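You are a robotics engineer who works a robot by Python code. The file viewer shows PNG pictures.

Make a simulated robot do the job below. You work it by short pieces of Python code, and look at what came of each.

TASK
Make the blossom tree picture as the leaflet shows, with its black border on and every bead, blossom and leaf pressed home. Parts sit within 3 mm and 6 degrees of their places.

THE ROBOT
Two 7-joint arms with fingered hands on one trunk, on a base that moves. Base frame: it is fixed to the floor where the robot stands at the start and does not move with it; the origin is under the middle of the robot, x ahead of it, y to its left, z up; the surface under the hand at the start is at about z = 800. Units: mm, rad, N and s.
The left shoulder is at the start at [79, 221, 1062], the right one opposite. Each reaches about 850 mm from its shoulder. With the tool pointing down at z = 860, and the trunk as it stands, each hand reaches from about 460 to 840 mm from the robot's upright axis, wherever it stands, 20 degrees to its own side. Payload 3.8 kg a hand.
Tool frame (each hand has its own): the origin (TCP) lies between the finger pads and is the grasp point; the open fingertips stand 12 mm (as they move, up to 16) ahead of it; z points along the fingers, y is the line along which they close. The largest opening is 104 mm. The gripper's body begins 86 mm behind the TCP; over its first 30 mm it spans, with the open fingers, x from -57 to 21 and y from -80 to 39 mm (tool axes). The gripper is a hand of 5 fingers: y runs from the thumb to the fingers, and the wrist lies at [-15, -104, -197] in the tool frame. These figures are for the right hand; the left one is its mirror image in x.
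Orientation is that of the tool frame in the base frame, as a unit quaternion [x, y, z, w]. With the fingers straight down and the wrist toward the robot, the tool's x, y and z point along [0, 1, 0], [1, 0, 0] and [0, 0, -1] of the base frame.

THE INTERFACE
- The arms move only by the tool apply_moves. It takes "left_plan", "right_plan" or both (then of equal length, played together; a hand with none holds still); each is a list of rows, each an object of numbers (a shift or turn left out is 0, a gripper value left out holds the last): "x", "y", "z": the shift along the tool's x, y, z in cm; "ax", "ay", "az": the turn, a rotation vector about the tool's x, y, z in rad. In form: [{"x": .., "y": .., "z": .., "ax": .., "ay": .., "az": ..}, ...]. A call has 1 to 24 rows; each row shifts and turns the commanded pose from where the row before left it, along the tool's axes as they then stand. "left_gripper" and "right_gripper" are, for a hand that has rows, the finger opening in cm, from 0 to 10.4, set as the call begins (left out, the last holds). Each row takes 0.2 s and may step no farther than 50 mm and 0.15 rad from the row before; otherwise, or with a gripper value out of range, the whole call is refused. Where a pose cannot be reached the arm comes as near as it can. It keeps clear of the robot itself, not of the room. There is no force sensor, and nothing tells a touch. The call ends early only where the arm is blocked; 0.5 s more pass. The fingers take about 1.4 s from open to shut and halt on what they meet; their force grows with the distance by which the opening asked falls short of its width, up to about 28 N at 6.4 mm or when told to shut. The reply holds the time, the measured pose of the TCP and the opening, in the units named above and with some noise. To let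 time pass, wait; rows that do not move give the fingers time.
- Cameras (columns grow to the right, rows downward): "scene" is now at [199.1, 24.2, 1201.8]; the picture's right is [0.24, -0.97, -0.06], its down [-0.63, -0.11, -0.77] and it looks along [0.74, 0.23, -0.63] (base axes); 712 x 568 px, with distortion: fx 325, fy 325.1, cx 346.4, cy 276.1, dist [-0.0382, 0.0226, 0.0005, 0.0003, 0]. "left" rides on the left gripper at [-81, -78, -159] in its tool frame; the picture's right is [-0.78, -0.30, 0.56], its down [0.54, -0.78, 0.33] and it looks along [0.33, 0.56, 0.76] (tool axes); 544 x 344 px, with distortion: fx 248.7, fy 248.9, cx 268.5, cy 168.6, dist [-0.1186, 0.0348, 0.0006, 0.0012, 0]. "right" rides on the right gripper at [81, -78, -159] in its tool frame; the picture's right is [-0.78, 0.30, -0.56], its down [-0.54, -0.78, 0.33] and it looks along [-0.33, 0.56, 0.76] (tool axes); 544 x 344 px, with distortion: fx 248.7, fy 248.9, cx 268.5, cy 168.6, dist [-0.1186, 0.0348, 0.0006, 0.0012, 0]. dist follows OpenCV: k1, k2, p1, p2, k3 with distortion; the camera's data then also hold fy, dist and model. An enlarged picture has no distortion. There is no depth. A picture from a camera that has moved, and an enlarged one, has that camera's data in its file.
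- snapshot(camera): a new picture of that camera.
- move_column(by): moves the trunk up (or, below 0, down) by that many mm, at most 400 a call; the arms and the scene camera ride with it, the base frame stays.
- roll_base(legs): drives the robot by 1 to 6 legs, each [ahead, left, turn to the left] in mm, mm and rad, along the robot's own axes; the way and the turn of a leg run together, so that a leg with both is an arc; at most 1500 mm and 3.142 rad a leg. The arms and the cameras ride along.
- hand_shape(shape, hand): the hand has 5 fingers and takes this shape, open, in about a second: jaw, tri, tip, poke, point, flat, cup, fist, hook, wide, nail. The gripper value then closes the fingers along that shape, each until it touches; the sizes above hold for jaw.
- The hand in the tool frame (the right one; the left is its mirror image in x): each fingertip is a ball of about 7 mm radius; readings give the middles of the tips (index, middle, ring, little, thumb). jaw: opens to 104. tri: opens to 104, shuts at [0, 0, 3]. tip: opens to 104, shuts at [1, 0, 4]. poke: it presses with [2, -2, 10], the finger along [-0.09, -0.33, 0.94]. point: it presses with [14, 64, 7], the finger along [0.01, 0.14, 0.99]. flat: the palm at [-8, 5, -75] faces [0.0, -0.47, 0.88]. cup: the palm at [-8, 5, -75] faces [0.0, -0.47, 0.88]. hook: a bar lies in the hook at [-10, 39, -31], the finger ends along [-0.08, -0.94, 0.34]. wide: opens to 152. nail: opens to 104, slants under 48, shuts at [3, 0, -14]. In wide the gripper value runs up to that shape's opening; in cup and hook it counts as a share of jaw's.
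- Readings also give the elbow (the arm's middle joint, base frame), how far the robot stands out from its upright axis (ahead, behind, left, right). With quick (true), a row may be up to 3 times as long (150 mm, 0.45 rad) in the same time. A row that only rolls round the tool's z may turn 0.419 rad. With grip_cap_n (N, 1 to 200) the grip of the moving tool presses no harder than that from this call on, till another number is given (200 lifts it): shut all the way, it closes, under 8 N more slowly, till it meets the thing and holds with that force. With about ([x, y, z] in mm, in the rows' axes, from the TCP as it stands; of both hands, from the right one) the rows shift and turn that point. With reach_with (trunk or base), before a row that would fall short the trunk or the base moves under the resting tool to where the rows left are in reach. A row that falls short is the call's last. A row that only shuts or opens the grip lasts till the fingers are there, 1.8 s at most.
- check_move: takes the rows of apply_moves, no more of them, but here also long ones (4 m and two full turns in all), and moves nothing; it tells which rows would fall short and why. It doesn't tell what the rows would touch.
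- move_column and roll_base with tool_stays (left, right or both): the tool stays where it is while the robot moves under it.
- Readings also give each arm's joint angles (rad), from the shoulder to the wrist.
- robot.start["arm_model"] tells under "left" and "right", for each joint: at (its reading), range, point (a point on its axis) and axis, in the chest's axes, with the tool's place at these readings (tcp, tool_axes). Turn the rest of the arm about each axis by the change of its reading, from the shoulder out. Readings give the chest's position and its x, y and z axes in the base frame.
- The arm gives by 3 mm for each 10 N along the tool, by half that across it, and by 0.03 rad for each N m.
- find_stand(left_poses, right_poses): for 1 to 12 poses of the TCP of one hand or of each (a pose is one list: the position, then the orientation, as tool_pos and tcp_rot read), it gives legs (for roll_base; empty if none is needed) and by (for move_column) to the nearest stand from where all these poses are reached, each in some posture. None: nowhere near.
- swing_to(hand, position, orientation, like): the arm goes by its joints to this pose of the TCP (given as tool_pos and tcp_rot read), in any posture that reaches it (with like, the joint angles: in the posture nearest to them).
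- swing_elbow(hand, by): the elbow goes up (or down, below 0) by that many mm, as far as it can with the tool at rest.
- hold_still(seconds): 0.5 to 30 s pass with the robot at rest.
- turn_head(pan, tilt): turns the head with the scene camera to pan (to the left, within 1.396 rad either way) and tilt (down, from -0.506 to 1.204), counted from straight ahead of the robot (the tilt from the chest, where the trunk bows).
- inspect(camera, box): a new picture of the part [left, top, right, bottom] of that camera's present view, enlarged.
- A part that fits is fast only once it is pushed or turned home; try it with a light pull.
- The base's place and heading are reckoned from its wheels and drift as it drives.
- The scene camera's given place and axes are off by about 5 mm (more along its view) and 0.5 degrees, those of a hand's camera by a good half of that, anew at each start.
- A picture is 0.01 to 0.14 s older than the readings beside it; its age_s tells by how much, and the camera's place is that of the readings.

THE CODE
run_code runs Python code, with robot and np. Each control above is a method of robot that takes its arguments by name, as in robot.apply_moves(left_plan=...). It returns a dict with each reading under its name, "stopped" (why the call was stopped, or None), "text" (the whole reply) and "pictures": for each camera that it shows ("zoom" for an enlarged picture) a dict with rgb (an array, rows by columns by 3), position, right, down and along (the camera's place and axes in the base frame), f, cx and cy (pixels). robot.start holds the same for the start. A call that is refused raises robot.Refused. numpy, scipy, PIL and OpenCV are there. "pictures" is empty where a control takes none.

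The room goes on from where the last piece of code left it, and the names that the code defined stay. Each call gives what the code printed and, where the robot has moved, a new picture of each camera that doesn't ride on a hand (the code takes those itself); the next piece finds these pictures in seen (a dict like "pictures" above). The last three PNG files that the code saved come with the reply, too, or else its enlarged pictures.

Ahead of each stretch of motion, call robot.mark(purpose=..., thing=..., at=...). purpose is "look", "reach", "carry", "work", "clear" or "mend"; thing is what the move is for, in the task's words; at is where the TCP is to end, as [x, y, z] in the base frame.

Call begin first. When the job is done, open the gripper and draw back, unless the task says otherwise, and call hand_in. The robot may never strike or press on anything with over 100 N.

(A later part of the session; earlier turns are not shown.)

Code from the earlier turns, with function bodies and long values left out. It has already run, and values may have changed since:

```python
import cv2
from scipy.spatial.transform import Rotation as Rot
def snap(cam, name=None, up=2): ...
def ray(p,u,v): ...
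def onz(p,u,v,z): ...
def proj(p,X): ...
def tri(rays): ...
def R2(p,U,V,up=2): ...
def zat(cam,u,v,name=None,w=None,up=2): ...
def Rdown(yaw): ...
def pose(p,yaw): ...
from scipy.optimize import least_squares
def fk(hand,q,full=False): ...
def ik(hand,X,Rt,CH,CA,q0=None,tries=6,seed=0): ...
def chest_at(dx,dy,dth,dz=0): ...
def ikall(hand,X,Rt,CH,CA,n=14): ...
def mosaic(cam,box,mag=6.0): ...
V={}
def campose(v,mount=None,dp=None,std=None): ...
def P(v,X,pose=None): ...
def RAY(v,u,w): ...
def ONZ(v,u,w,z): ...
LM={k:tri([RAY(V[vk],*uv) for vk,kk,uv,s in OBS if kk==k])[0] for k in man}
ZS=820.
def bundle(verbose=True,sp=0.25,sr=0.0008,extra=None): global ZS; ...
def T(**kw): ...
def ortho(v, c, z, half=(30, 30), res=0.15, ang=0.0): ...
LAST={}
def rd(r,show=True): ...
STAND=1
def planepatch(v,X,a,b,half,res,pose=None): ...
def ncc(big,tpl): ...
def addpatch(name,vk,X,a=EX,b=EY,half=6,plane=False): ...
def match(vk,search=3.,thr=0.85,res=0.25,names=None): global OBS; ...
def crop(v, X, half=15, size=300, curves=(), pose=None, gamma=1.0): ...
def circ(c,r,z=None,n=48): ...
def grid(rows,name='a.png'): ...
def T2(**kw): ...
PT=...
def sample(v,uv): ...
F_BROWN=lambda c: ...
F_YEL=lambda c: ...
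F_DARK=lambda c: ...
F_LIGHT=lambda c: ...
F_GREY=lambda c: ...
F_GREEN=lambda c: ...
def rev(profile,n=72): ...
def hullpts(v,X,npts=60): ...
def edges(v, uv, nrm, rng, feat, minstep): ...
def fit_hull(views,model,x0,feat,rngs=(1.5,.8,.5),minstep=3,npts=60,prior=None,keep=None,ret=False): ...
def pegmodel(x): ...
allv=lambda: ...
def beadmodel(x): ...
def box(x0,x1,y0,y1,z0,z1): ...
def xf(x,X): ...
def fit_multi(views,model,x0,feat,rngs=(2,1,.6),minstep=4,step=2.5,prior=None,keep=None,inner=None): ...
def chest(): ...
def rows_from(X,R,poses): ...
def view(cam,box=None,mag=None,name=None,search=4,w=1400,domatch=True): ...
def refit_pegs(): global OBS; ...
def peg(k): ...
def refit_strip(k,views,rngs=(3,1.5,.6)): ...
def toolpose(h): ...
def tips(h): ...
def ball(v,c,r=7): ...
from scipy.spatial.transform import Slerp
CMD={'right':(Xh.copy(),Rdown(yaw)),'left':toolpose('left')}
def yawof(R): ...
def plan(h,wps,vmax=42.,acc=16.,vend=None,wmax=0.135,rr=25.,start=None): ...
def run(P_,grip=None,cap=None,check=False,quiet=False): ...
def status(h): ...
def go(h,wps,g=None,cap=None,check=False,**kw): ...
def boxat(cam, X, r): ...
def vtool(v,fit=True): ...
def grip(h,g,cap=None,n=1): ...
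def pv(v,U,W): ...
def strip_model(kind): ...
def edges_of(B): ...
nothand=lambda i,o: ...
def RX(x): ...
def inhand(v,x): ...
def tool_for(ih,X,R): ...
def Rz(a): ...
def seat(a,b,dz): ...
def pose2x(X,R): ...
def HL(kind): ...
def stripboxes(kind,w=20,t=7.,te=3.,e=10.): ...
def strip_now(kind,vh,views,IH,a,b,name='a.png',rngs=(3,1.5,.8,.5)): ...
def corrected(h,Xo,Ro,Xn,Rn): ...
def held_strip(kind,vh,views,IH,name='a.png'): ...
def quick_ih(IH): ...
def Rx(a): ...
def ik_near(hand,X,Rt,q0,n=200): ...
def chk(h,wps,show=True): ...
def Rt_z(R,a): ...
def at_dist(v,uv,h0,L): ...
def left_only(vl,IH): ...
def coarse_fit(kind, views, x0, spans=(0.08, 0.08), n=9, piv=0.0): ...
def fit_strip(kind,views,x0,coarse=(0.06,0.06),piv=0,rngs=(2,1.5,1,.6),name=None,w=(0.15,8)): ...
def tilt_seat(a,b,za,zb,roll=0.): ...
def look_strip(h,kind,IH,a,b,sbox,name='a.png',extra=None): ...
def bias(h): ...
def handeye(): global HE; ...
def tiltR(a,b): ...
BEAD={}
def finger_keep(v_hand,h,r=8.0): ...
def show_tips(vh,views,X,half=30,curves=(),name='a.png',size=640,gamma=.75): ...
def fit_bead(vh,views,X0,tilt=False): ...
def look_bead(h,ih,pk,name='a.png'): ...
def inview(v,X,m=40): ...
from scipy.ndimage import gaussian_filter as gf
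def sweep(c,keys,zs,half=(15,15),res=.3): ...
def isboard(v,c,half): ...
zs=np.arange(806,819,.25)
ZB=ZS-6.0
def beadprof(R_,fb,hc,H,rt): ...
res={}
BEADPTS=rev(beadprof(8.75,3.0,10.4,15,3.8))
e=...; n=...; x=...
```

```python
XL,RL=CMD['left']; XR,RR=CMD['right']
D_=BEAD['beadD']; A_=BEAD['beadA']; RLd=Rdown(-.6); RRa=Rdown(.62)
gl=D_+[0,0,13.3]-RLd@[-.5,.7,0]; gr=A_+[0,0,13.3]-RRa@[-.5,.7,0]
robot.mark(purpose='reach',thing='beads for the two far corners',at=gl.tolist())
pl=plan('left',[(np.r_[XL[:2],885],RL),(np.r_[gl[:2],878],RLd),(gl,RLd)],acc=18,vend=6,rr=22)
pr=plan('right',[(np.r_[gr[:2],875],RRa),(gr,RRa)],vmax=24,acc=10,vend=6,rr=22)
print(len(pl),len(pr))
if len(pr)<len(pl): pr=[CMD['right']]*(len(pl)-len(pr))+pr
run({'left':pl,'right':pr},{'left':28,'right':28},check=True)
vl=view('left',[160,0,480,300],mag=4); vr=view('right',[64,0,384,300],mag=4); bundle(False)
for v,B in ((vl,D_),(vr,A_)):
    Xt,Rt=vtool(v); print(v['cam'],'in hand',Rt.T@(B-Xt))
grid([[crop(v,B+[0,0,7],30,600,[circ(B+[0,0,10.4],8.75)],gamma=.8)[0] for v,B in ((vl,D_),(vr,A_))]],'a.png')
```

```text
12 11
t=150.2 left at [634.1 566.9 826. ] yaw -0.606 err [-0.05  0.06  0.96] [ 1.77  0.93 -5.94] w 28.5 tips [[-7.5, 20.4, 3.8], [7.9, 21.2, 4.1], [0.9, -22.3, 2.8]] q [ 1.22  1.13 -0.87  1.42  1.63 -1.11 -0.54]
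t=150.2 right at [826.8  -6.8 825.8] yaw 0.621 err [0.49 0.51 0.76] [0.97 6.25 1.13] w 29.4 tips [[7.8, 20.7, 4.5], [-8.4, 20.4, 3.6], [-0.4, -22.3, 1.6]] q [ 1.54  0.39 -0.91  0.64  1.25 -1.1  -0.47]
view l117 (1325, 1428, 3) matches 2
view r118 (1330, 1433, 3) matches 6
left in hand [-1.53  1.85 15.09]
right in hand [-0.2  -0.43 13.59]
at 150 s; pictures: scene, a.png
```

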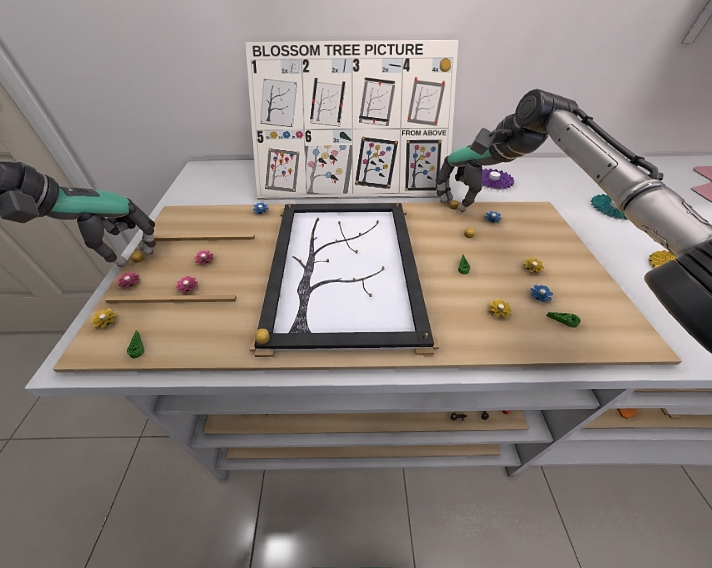

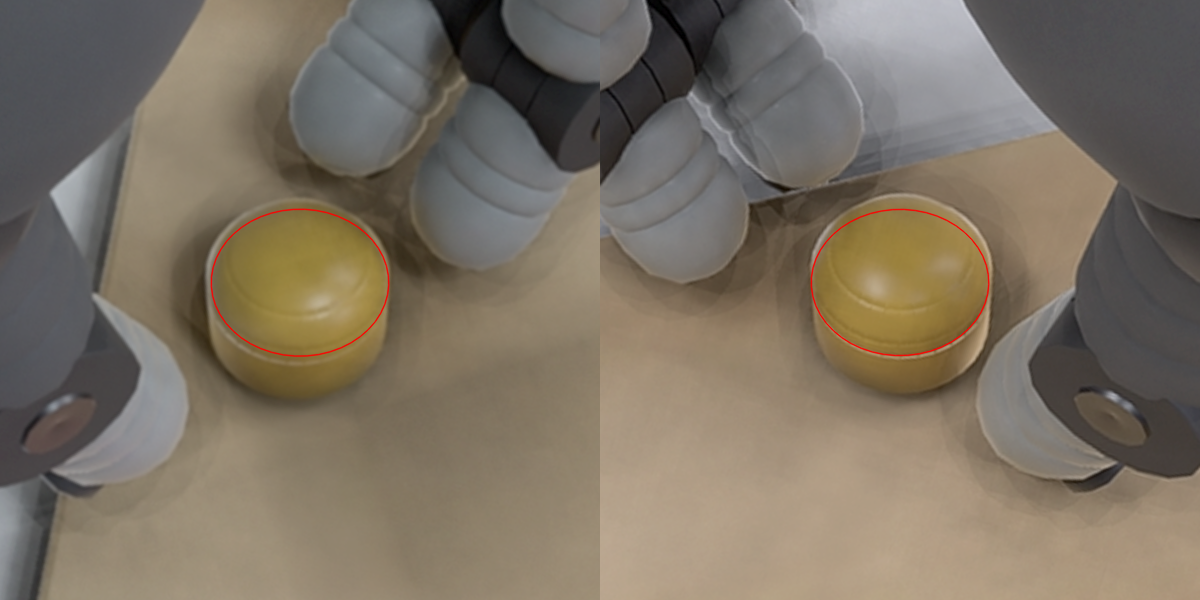

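```python
XL,RL=CMD['left']; XR,RR=CMD['right']
run({'left':[(XL+[0,0,-1.3],RL)]*2,'right':[(XR+[0,0,-.3],RR)]*2},{'left':11.8,'right':11.8})
XL,RL=CMD['left']; XR,RR=CMD['right']
IH={'left':np.array([-.9,.8,13.4]),'right':np.array([-.2,.6,13.4])}
tl=peg('TL')+[0,0,20]-RL@IH['left']; tr=peg('TR')+[0,0,20]-RR@IH['right']
robot.mark(purpose='carry',thing='beads to the two far corner pegs',at=tl.tolist())
pl=plan('left',[(np.r_[XL[:2],872],RL),(np.r_[tl[:2],872],RL),(tl,RL)],acc=14,vend=5,rr=18)
pr=plan('right',[(np.r_[XR[:2],868],RR),(np.r_[tr[:2],868],RR),(tr,RR)],vmax=22,acc=10,vend=5,rr=16)
print(len(pl),len(pr))
run({'left':pl,'right':pr},check=True)
bl,IH['left'],vl,vs=look_bead('left',IH['left'],'TL','a.png')
br,IH['right'],vr,vs=look_bead('right',IH['right'],'TR','b.png')
```

```text
t=151.1 left at [634.  567.1 825.6] yaw -0.606 err [-0.15  0.26  1.86] [ 1.77  0.93 -5.94] w 15.6 tips [[-8.3, 13.7, 4.2], [7.6, 13.3, 2.9], [-0.1, -13.7, 2.0]] q [ 1.22  1.13 -0.87  1.42  1.63 -1.11 -0.54]
t=151.1 right at [826.6  -7.  825.7] yaw 0.621 err [0.29 0.31 0.96] [0.11 8.95 1.13] w 17.3 tips [[7.8, 14.1, 3.6], [-8.0, 12.9, 3.8], [0.9, -16.5, 3.5]] q [ 1.54  0.39 -0.91  0.65  1.25 -1.1  -0.46]
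12 10
t=154.0 left at [789.7 325.3 853. ] yaw -0.606 err [-0.44 -2.09  1.88] [ 1.77  0.93 -5.94] w 8.1 tips [[-9.0, 12.8, 3.5], [8.7, 11.2, 3.7], [0.1, -15.4, 3.6]] q [ 1.59  0.3  -1.04  0.77  1.29 -1.1  -0.34]
t=154.0 right at [805.1 110.4 852.2] yaw 0.621 err [-0.61 -0.65  1.08] [0.11 8.95 1.13] w 11.7 tips [[8.4, 10.0, 3.0], [-8.6, 11.4, 3.6], [0.1, -14.3, 3.5]] q [ 1.57  0.28 -1.02  0.82  1.15 -1.1  -0.14]
view l119 (1325, 1428, 3) matches 11
view s120 (859, 802, 3) matches 20
bead-peg [-1.11 -0.77 18.48] tilt [0.07, -0.002] 0.132 [55, 48] in hand [-1.36 -0.58 15.22] actual-cmd [ 0.38 -1.21  0.25]
view r121 (1330, 1433, 3) matches 9
view s122 (857, 893, 3) matches 20
bead-peg [ 0.3   0.73 18.33] tilt [0.105, -0.004] 0.116 [46, 42] in hand [-0.03  0.71 15.6 ] actual-cmd [0.37 0.45 0.49]
at 154 s; pictures: scene, a.png, b.png
```

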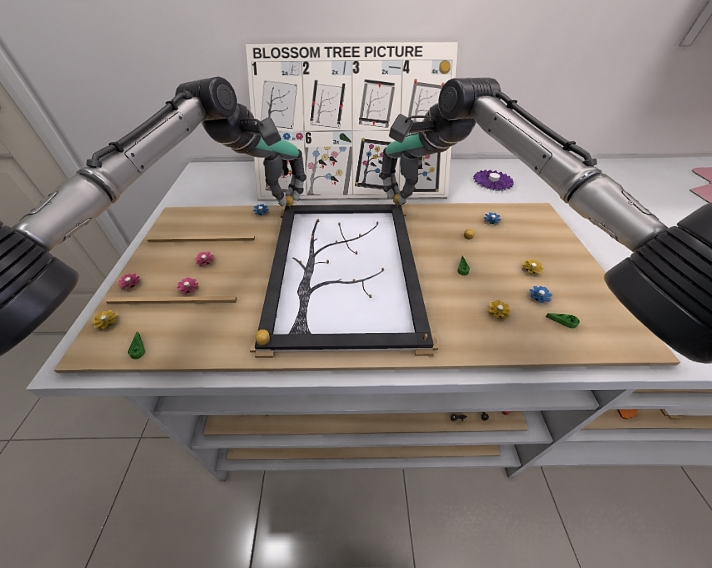

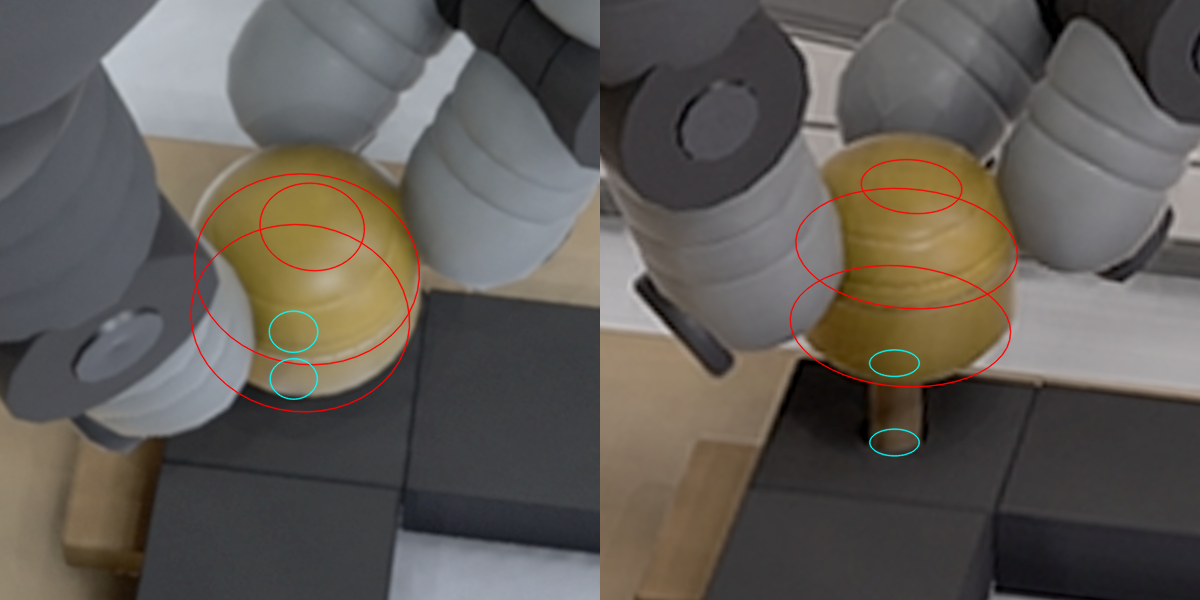

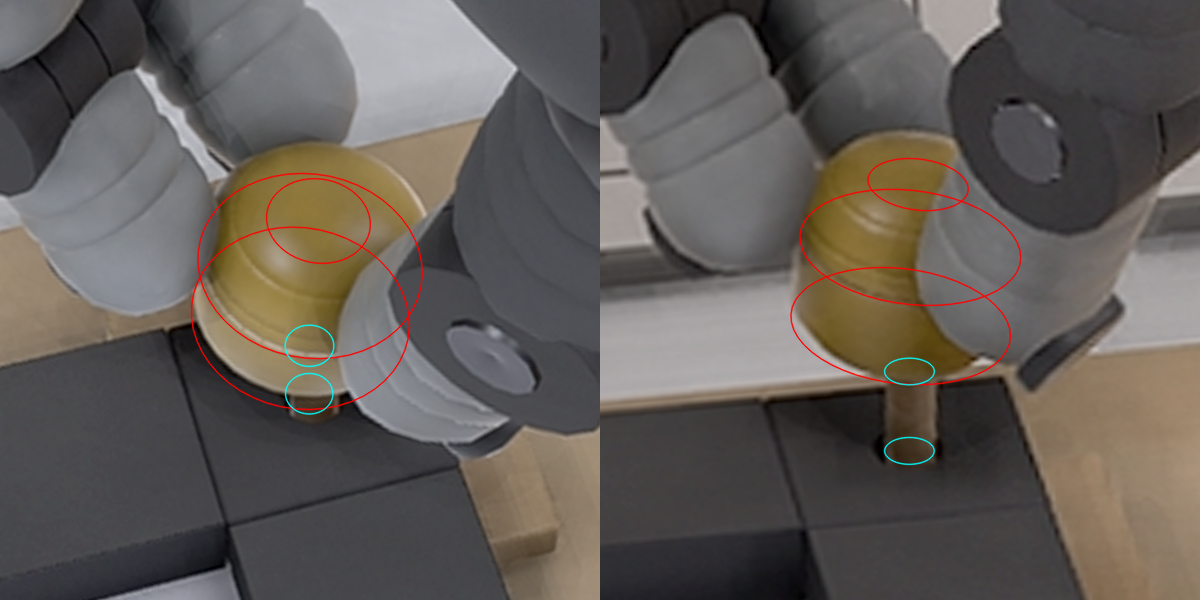

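```python
from scipy.ndimage import gaussian_filter1d as g1
ZR=9.7
def ringpts(v,base,Rb,keep,rg):
    p=campose(v)[0]; t=np.linspace(0,2*np.pi,72,endpoint=False); N=np.c_[np.cos(t),np.sin(t),0*t]
    Xl=N*8.75+[0,0,ZR]; X=Xl@Rb.T+base; d=p-base; d/=np.linalg.norm(d); dh=d-(d@Rb[:,2])*Rb[:,2]; dh/=np.linalg.norm(dh)
    ok=((N@Rb.T)@dh>0.3)&keep(v,X); Xl,X,N=Xl[ok],X[ok],N[ok]
    T=np.cross([0,0,1.],N)@Rb.T; uv=P(v,X); tt=P(v,X+T*.1)-uv; tt/=np.linalg.norm(tt,axis=1)[:,None]; n=np.c_[tt[:,1],-tt[:,0]]
    up=P(v,X+Rb[:,2])-uv; n*=np.sign((n*up).sum(1))[:,None]
    pm=v['f']/((base-p)@campose(v)[1][:,2]); s=np.arange(-rg-1,rg+1,.04)
    prof=np.mean([sample(v,(uv[:,None]+(n[:,None]*s[None,:,None]+tt[:,None]*o)*pm).reshape(-1,2)).reshape(len(uv),len(s),3).mean(2) for o in(-.3,0,.3)],0)
    r=-g1(prof,5,axis=1,order=2); r[:,np.abs(s)>rg]=-9; i=r.argmax(1)
    return Xl,uv+n*s[i][:,None]*pm,n,pm
def fit_bead(vh,views,X0,tilt=True,t0=(0,0)):
    keep=finger_keep(vh,vh['cam']); c=np.array([0,0,7.])
    model=lambda x:(BEADPTS-c)@tiltR(x[3],x[4]).T+c+x[:3]
    x,e,n=fit_hull(views,model,[*X0,*t0],F_YEL,rngs=(3,2,1),minstep=2,npts=90,keep=keep,prior=lambda x:np.r_[(x[3:]-t0)*30,(x[:3]-X0)*0.05])
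    for rg in (1.6,1.,.6,.5):
        X=model(x); D=[];E=[]; Rb=tiltR(x[3],x[4]); base=x[:3]+c-Rb@c
        for v in views:
            pose=campose(v); i,j,f,n=hullpts(v,X,90); Xs=X[i]*(1-f[:,None])+X[j]*f[:,None]; pm=v['f']/((base-pose[0])@pose[1][:,2])
            e,ok=edges(v,P(v,Xs),n,max(rg*pm,1.5),F_YEL,2*min(1,4/pm)); ok&=keep(v,Xs,n)
            D.append((v,pose,i[ok],j[ok],f[ok,None],n[ok],e[ok],pm)); E.append((v,pose)+ringpts(v,base,Rb,keep,rg))
        def res(x):
            X=model(x); r=[((P(v,X[i]*(1-f)+X[j]*f,pose)-e)*n).sum(1)/pm for v,pose,i,j,f,n,e,pm in D]
            r+=[2*((P(v,(Xl-c)@tiltR(x[3],x[4]).T+c+x[:3],pose)-e)*n).sum(1)/pm for v,pose,Xl,e,n,pm in E]
            return np.concatenate(r+[x[3:]*1.])
        s=least_squares(res,x,loss='cauchy',f_scale=rg*.25); x=s.x
    Rb=tiltR(x[3],x[4]); return x[:3]+c-Rb@c,Rb,float(np.median(np.abs(s.fun))),[len(d[2]) for d in D]+[len(d[2]) for d in E]
rows=[]; FB={}
for h,vv,pk,b in (('left',(V['l119'],V['s120']),'TL',bl),('right',(V['r121'],V['s122']),'TR',br)):
    base,Rb,e,n=fit_bead(vv[0],vv,b); FB[h]=(base,Rb); print(h,base-peg(pk),Rot.from_matrix(Rb).as_rotvec().round(3).tolist(),e,n)
    rows.append([crop(v,base+[0,0,5],16,560,[circ([0,0,ZR],8.75)@Rb.T+base],gamma=.75)[0] for v in vv])
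grid(rows,'a.png')
```

```text
left [-1.02 -1.84 18.81] [-0.074, -0.067, 0.0] 0.17300581518159022 [60, 49, 22, 22]
right [ 0.62  0.83 18.62] [0.112, -0.1, 0.0] 0.11385383636604429 [44, 45, 15, 17]
at 154 s; pictures: a.png
```

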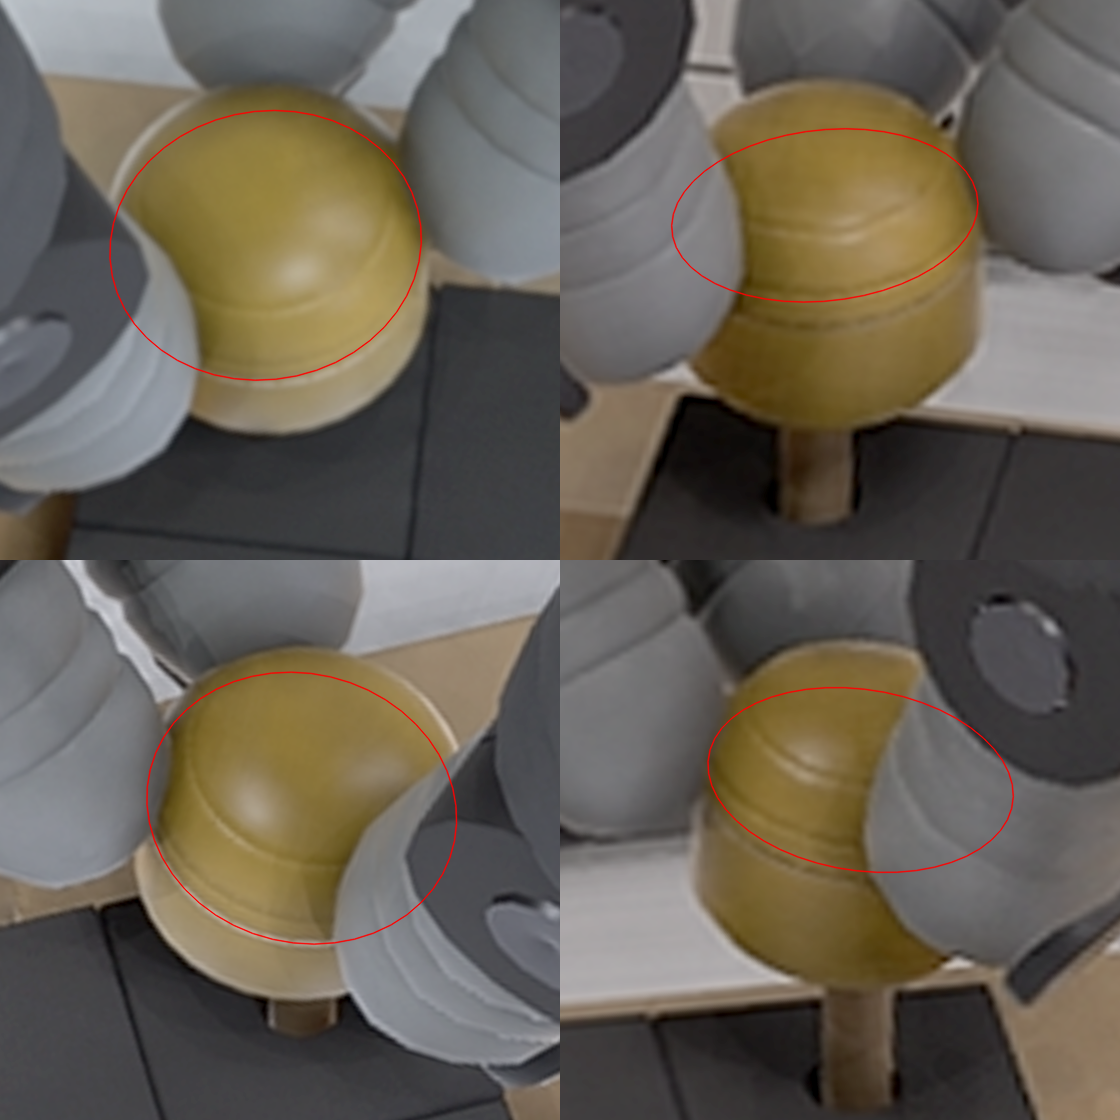

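```python
ZR=8.8
PP={}
for h,pk,off,tl_ in (('left','TL',np.array([-1.0,-1.5,18.7]),[-.06,-.04,0]),('right','TR',np.array([.5,.8,18.5]),[.09,-.06,0])):
    b=peg(pk)+off; Rb=Rot.from_rotvec(tl_).as_matrix()
    X1,R1=corrected(h,b,Rb,peg(pk)+[0,0,18.0],np.eye(3))
    PP[h]=[(X1,R1),(X1,R1)]+[(X1+[0,0,-z],R1) for z in (2.5,5.5)]
robot.mark(purpose='carry',thing='beads onto the two far corner pegs',at=PP['left'][-1][0].tolist())
run(PP,check=True)
bl,IH['left'],vl,vs=look_bead('left',IH['left'],'TL','a.png')
br,IH['right'],vr,vs=look_bead('right',IH['right'],'TR','b.png')
```

```text
t=155.3 left at [791.6 327.5 845.1] yaw -0.602 err [-0.13 -0.51  0.09] [ 1.64  1.69 -3.22] w 10.9 tips [[-9.0, 12.8, 3.5], [8.7, 11.2, 3.7], [0.2, -14.8, 2.7]] q [ 1.63  0.23 -1.06  0.64  1.26 -1.14 -0.37]
t=155.3 right at [806.9 112.5 846.6] yaw 0.618 err [0.79 0.9  1.42] [ 1.22 -0.78  0.21] w 12.6 tips [[9.0, 10.1, 2.9], [-8.6, 11.4, 3.6], [0.4, -15.7, 1.6]] q [ 1.63  0.18 -1.05  0.65  1.13 -1.16 -0.19]
view l123 (1325, 1428, 3) matches 9
view s124 (850, 802, 3) matches 20
bead-peg [-1.49 -0.93 11.43] tilt [-0.155, 0.043] 0.111 [59, 40, 24, 23] in hand [-4.38  0.02 15.26] actual-cmd [ 0.12 -0.07 -0.5 ]
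view r125 (1330, 1433, 3) matches 7
view s126 (849, 893, 3) matches 20
bead-peg [ 1.76 -0.22 11.33] tilt [0.033, -0.076] 0.092 [34, 46, 17, 18] in hand [-0.78  1.63 16.52] actual-cmd [1.1  0.48 0.41]
at 155 s; pictures: scene, a.png, b.png
```

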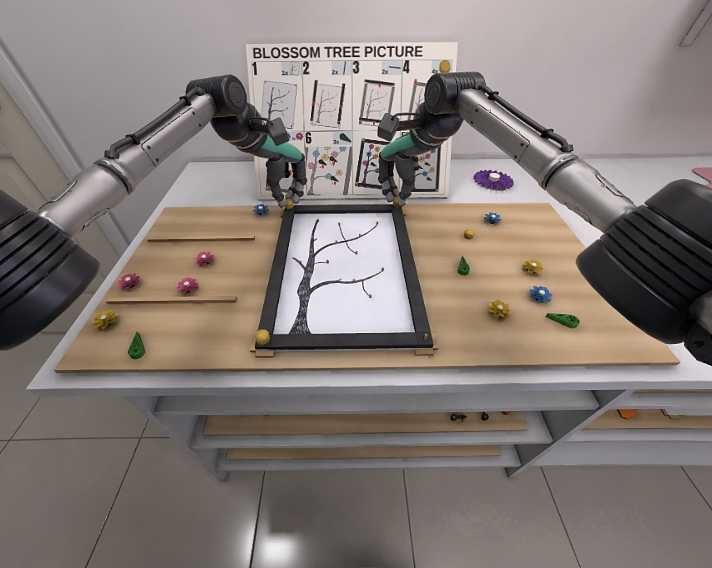

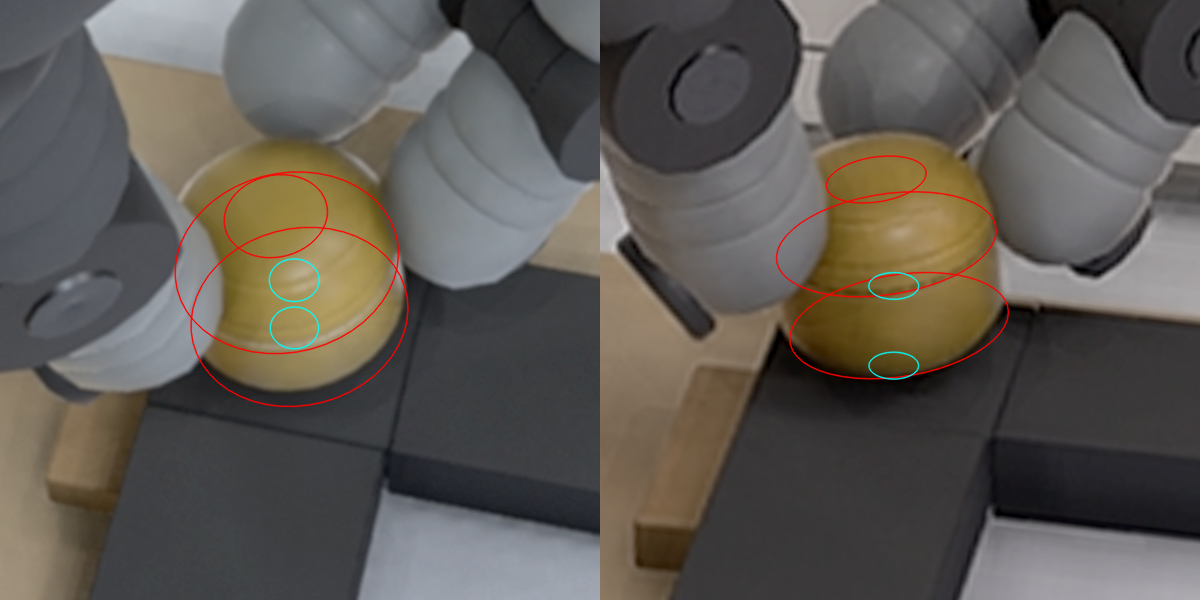

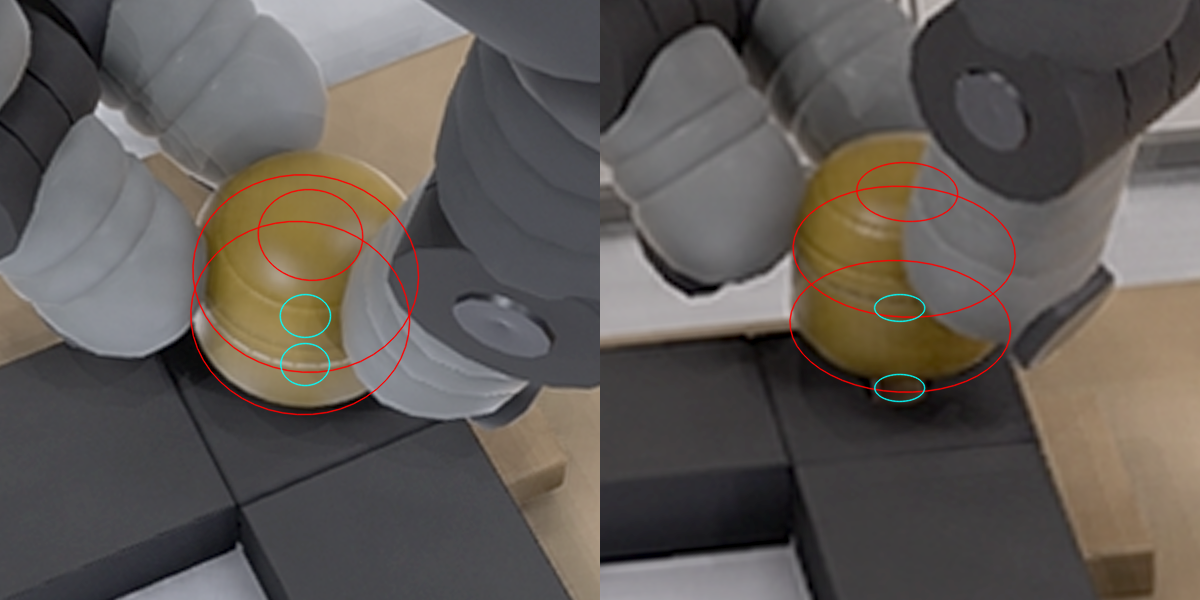

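```python
PP={}
for h,d in (('left',np.array([1.0,.1,0])),('right',np.array([-1.3,.2,0]))):
    X,R=CMD[h]; PP[h]=[(X+d+[0,0,-z],R) for z in (1.5,4,6.5,6.5)]
robot.mark(purpose='work',thing='push the two far beads down their pegs',at=PP['left'][-1][0].tolist())
run(PP)
bl,IH['left'],vl,vs=look_bead('left',IH['left']+[2,0,-1.5],'TL','a.png')
br,IH['right'],vr,vs=look_bead('right',IH['right']+[0,0,-1.5],'TR','b.png')
```

```text
t=156.6 left at [792.6 326.3 841. ] yaw -0.604 err [-0.13 -1.81  2.49] [ 1.64  1.76 -4.99] w 11.2 tips [[-9.2, 11.3, 3.6], [9.3, 10.3, 3.7], [0.2, -14.8, 2.7]] q [ 1.63  0.21 -1.06  0.61  1.26 -1.13 -0.39]
t=156.6 right at [806.  112.6 839.6] yaw 0.618 err [1.19 0.8  0.92] [2.14 0.99 0.11] w 10.9 tips [[7.5, 10.8, 3.4], [-8.7, 11.6, 5.0], [-0.3, -14.5, 2.4]] q [ 1.62  0.18 -1.05  0.64  1.13 -1.15 -0.2 ]
view l127 (1325, 1428, 3) matches 8
view s128 (849, 796, 3) matches 20
bead-peg [-0.94 -1.14  8.5 ] tilt [-0.054, 0.057] 0.107 [57, 47, 22, 22] in hand [-4.17 -0.84 14.76] actual-cmd [ 0.28 -1.11  2.44]
view r129 (1330, 1433, 3) matches 5
view s130 (849, 887, 3) matches 20
bead-peg [0.89 0.07 7.06] tilt [0.027, -0.019] 0.113 [49, 39, 15, 16] in hand [-0.97  1.45 15.49] actual-cmd [1.6  0.67 1.54]
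at 157 s; pictures: scene, a.png, b.png
```

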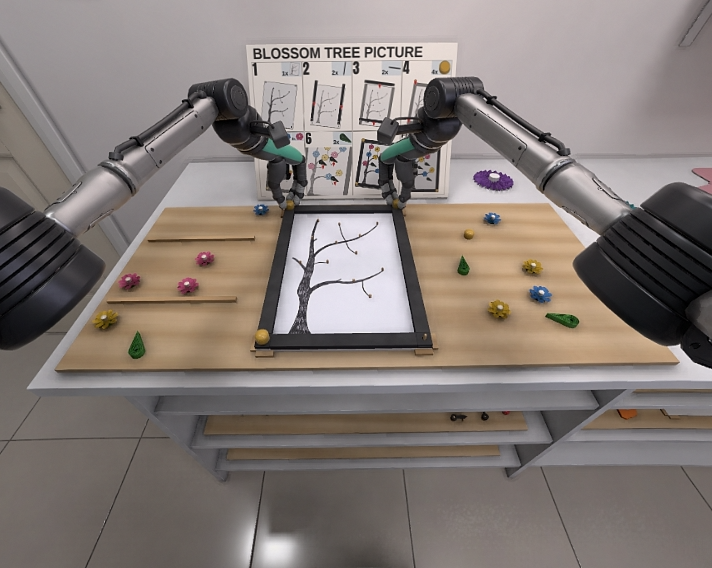

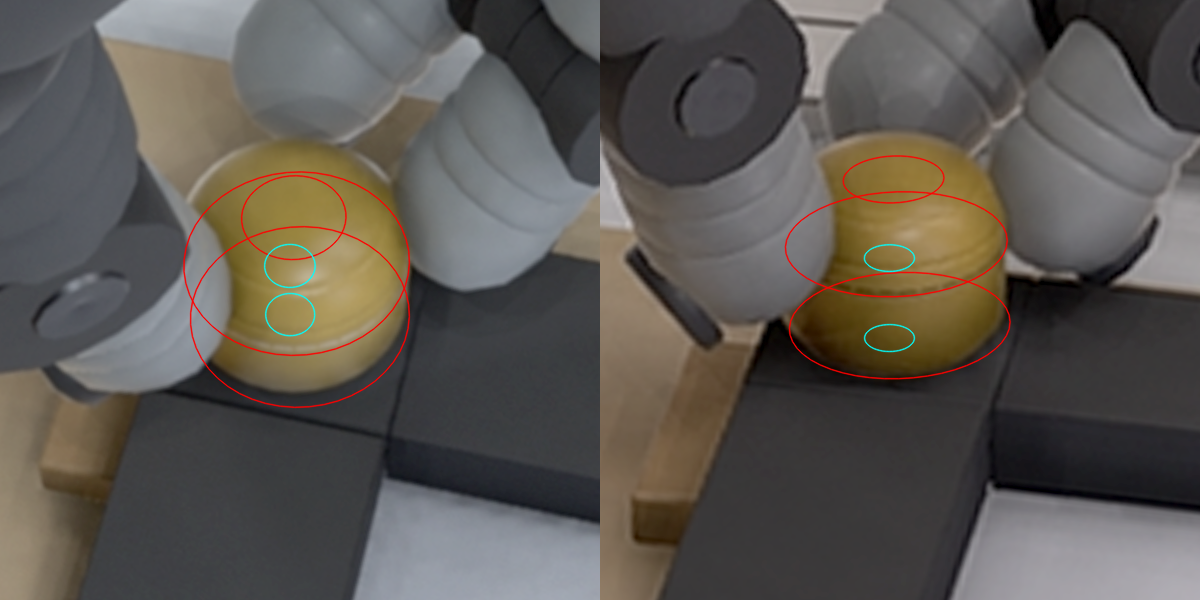

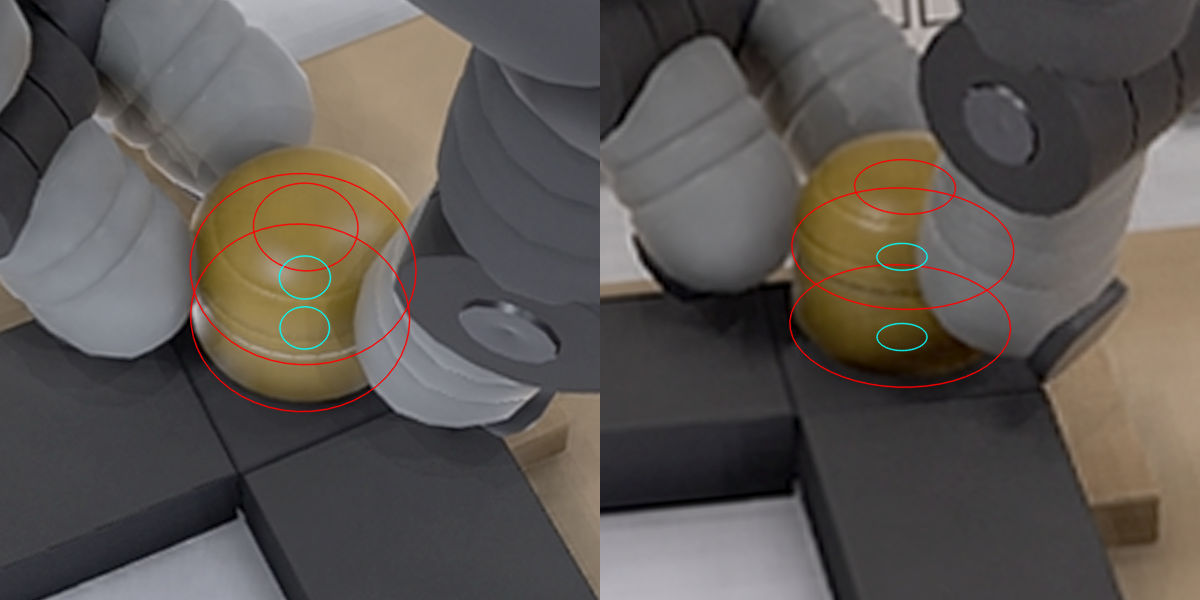

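```python
PP={};P2={}
for h,pk,yaw in (('left','TL',-.6),('right','TR',.62)):
    X,R=CMD[h]; Rn=Rdown(yaw); Xh=np.r_[(peg(pk)-Rn@[0,-.3,0])[:2],ZS+37]
    Rm=Slerp([0,1],Rot.from_matrix([R,Rn]))(.4).as_matrix()
    PP[h]=[(X+[0,0,2],R),(X+[0,0,3],R),(np.r_[X[:2]*.7+Xh[:2]*.3,ZS+31],Rm),(Xh,Rn)]
    P2[h]=[(Xh,Rn)]*3+[(Xh+[0,0,-z],Rn) for z in (3.5,7,10,13,13)]
robot.mark(purpose='work',thing='press the two far beads home',at=P2['left'][-1][0].tolist())
run(PP,{'left':21,'right':21},quiet=True)
run(P2,{'left':0,'right':0})
vl=view('left',[160,0,480,300],mag=4); vr=view('right',[64,0,384,300],mag=4); vs=view('scene',[250,150,440,330]); bundle(False)
grid([[crop(v,peg(pk)+[0,0,12],22,500,[circ(peg(pk)+[0,0,7.5+ZR],8.75)],gamma=.7)[0] for v in (vh,vs)] for vh,pk in ((vl,'TL'),(vr,'TR'))],'a.png')
print(vtool(vl)[0]-CMD['left'][0],vtool(vr)[0]-CMD['right'][0])
```

```text
t=160.6 left at [791.  325.4 849.4] yaw -0.608 err [ 0.44 -0.52  7.76] [ 1.96 -8.01 -7.71] w 0.1 tips [[-10.1, 2.0, 3.8], [9.7, 1.0, 2.4], [0.3, 0.9, 1.4]] q [ 1.58  0.29 -1.03  0.75  1.27 -1.1  -0.35]
t=160.6 right at [806.3 111.3 849.1] yaw 0.619 err [-0.25  0.05  7.46] [  3.45 -10.77  -0.65] w 0.1 tips [[7.7, 0.6, 3.6], [-9.6, 2.5, 1.4], [-0.9, 2.2, -0.3]] q [ 1.55  0.28 -1.    0.82  1.14 -1.09 -0.15]
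pose spread in mosaic 0.10000000000002274
view l131 (1325, 1428, 3) matches 11
pose spread in mosaic 0.09999999999999432
view r132 (1330, 1433, 3) matches 9
view s133 (1091, 1149, 3) matches 31
[-0.25 -0.78  8.33] [ 0.07 -0.67  8.38]
at 166 s; pictures: scene, a.png
```

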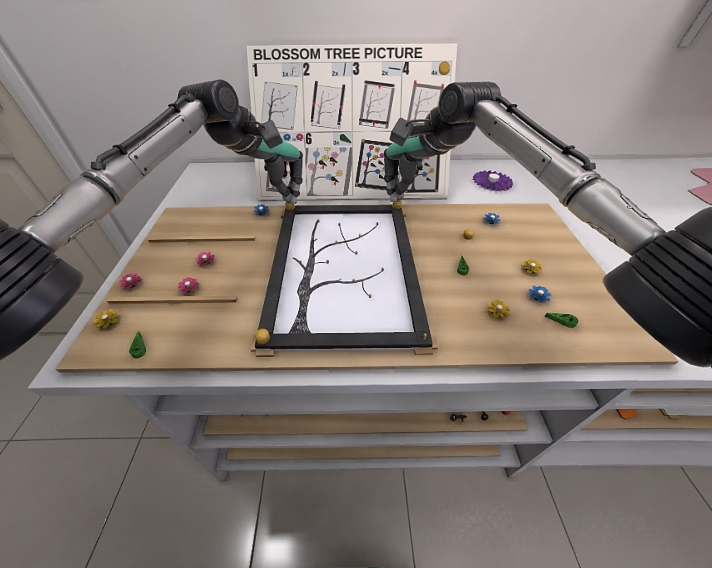

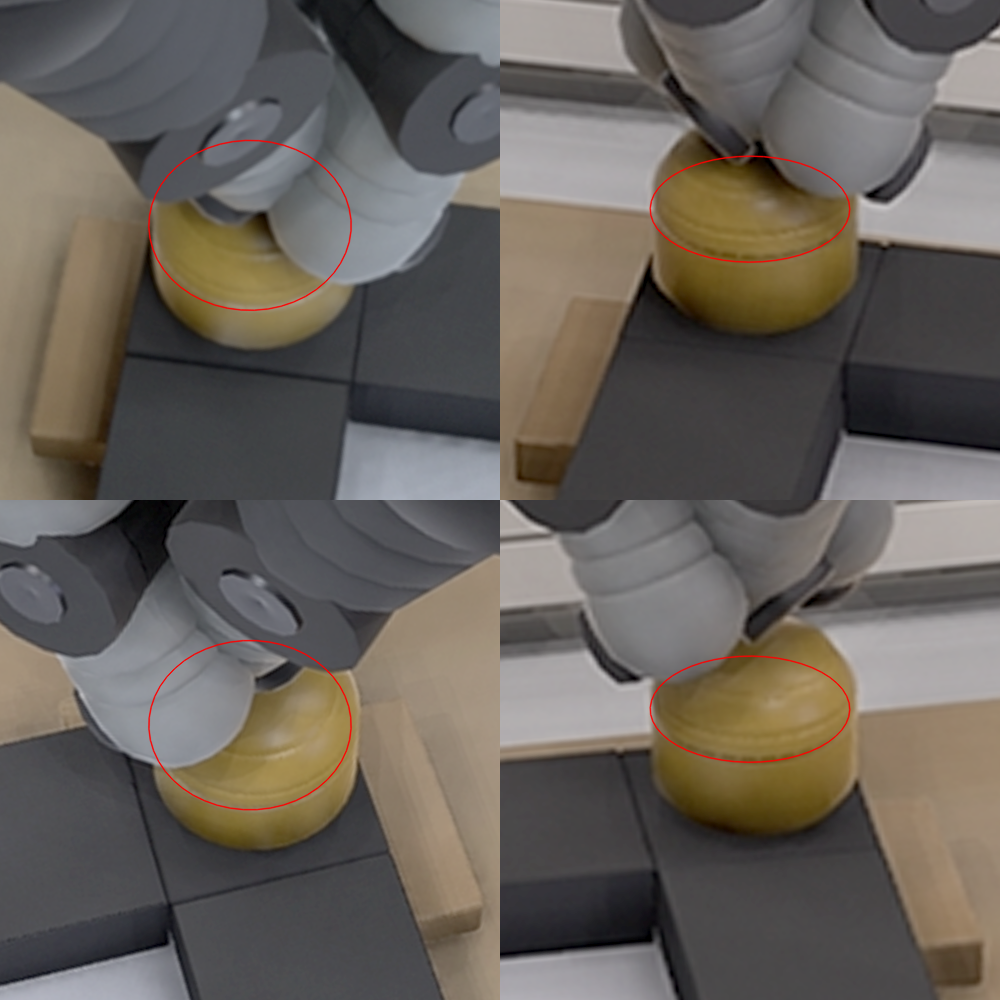

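```python
print(PT.keys())
BL0={'Y1':(557,-28),'Y2':(653,-108),'Y3':(504,544),'B1':(591,-100),'B2':(789,-76),'B3':(791,386),'P1':(577,451),'P2':(641,447),'P3':(580,550)}
L=[]
for nm,c in BL0.items():
    X=np.r_[c,ZB+9]
    for k,v in V.items():
        if 'dp' in v and inview(v,X,60) and k not in('r113','s116'):
            p,R=campose(v); d=X-p; el=np.degrees(np.arcsin(-d[2]/np.linalg.norm(d))); pm=v['f']/(d@R[:,2])
            c_=crop(v,X,10,24)[0].astype(float); sat=((c_.max(2)-c_.min(2))/(c_.max(2)+1)>0.45).mean()
            if sat>0.55: L.append((float(round(el,1)),nm,k,float(round(pm,1))))
L.sort(); print(L[:16]); L2=sorted(L,key=lambda t:-t[3]); print(L2[:12])
sel=[L[0],L[2],L[4],L[7]]+sorted([t for t in L if t[0]<33],key=lambda t:-t[3])[:4]+L2[:4]
ims=[crop(V[k],np.r_[BL0[nm],ZB+9],22,400,[],gamma=.75)[0] for el,nm,k,pm in sel]; print(sel)
grid([ims[:4],ims[4:8],ims[8:]],'a.png')
```

```text
dict_keys(['beadA', 'beadB', 'beadC', 'beadD', 'Y1', 'Y2', 'Y3', 'B1', 'B2', 'B3', 'P1', 'P2', 'P3'])
[(17.9, 'Y2', 'l043', 1.5), (18.1, 'Y2', 'l076', 1.7), (18.7, 'Y2', 'l074', 1.7), (19.3, 'Y2', 'l072', 1.7), (20.0, 'P2', 'r004', 1.7), (20.1, 'Y2', 'l109', 2.2), (20.4, 'Y2', 'l069', 1.7), (21.9, 'P1', 'r008', 1.7), (22.0, 'P2', 'r008', 1.7), (22.1, 'Y1', 'l043', 1.8), (22.3, 'P3', 'r022', 1.9), (22.4, 'Y3', 'r022', 2.0), (22.6, 'P3', 'r030', 1.9), (22.6, 'P3', 'r032', 1.9), (22.6, 'P3', 'r034', 1.9), (22.6, 'P3', 'r036', 1.9)]
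[(71.4, 'P3', 'l117', 6.1), (57.0, 'P1', 'l117', 6.0), (78.9, 'Y1', 'r004', 6.0), (77.6, 'Y3', 'l090', 5.9), (80.0, 'Y1', 'r008', 5.4), (77.2, 'P1', 'l078', 5.1), (73.0, 'P3', 'l090', 4.9), (47.5, 'P2', 'l117', 4.8), (53.2, 'B3', 'l127', 4.8), (53.4, 'B3', 'l131', 4.7), (53.7, 'B3', 'l123', 4.7), (54.2, 'B3', 'l119', 4.7)]
[(17.9, 'Y2', 'l043', 1.5), (18.7, 'Y2', 'l074', 1.7), (20.0, 'P2', 'r004', 1.7), (21.9, 'P1', 'r008', 1.7), (32.0, 'Y3', 's0', 3.3), (28.2, 'B3', 'l117', 3.2), (31.5, 'B2', 's003', 3.1), (31.6, 'B2', 's1', 3.1), (71.4, 'P3', 'l117', 6.1), (57.0, 'P1', 'l117', 6.0), (78.9, 'Y1', 'r004', 6.0), (77.6, 'Y3', 'l090', 5.9)]
at 166 s; pictures: a.png
```

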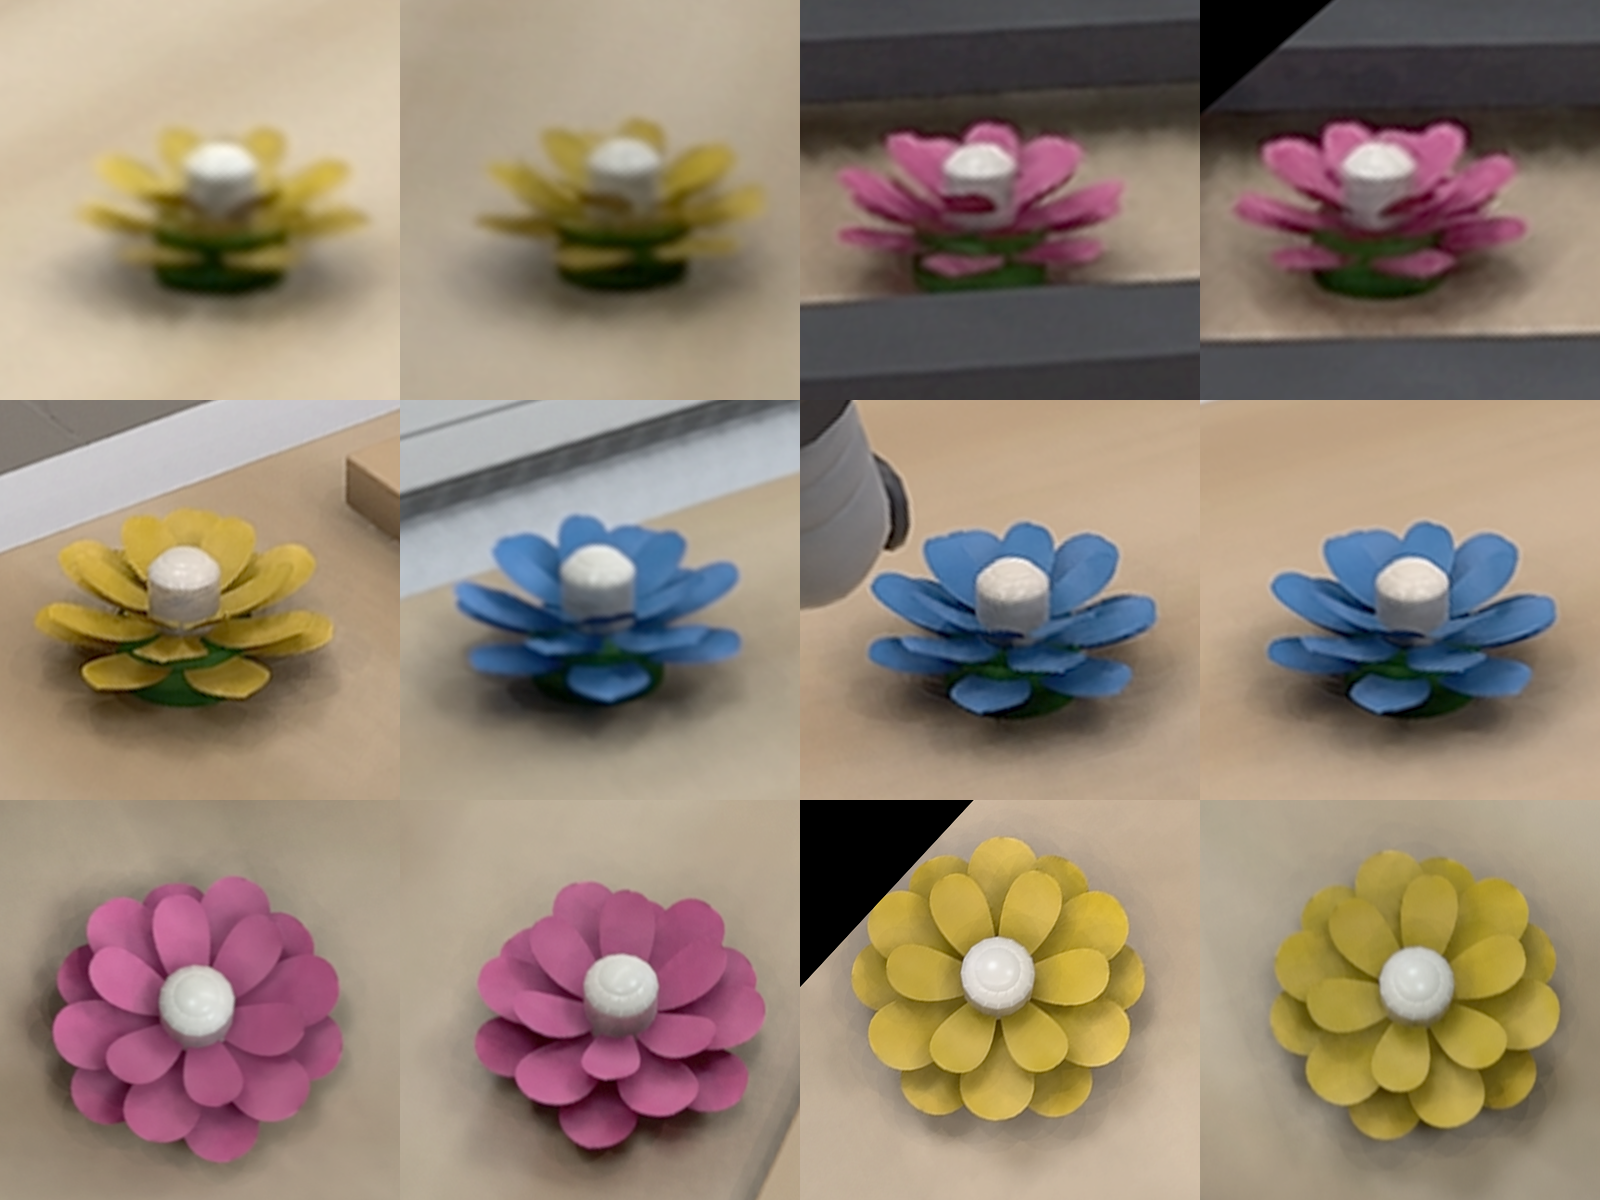

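```python
print(LAST['right_fingertips'])
# leaflet plane
Lp=np.array([LM[k] for k in LM if k[0]=='f' and k[1:].isdigit()]); c0=Lp.mean(0); nL=np.linalg.svd(Lp-c0)[2][2]; nL*=-np.sign(nL[0]); print(nL,np.abs((Lp-c0)@nL).max())
eU=np.cross([0,0,1.],nL); eU/=np.linalg.norm(eU); eV=np.cross(nL,eU); print(eU,eV)
def onleaf(v,u):
    p,R=campose(v); d=RAY(v,np.array(u,float)); d=d[1] if isinstance(d,tuple) else d
    return p+d*((c0-p)@nL)/(d@nL)
def leafview(v,c,hw,hh,res):
    I,J=np.mgrid[-hh:hh:res,-hw:hw:res]; G=c+J[...,None]*eU-I[...,None]*eV
    uv=P(v,G).astype(np.float32); return cv2.remap(v['rgb'],uv[...,0],uv[...,1],cv2.INTER_CUBIC)
vr2=view('right',[200,0,460,150],mag=6); vl2=view('left',[84,0,460,170],mag=6)
cF=c0+eU*((np.array([915,70,880])-c0)@eU)+eV*((np.array([915,70,880])-c0)@eV); print(cF)
grid([[leafview(v,cF,55,75,.2) for v in (vr2,vl2,V['r113'])]],'a.png')
```

```text
[[7.7, 0.6, 3.6], [-9.6, 2.5, 1.4], [-25.0, -5.7, -64.7], [-36.3, -6.2, -69.9], [-0.9, 2.2, -0.3]]
[-0.87 -0.07  0.5 ] 2.864214625422774
[ 0.08 -1.    0.  ] [0.5  0.04 0.87]
view r134 (1009, 1734, 3) matches 11
view l135 (1138, 2517, 3) matches 14
[917.82  70.22 878.38]
at 173 s; pictures: a.png
```

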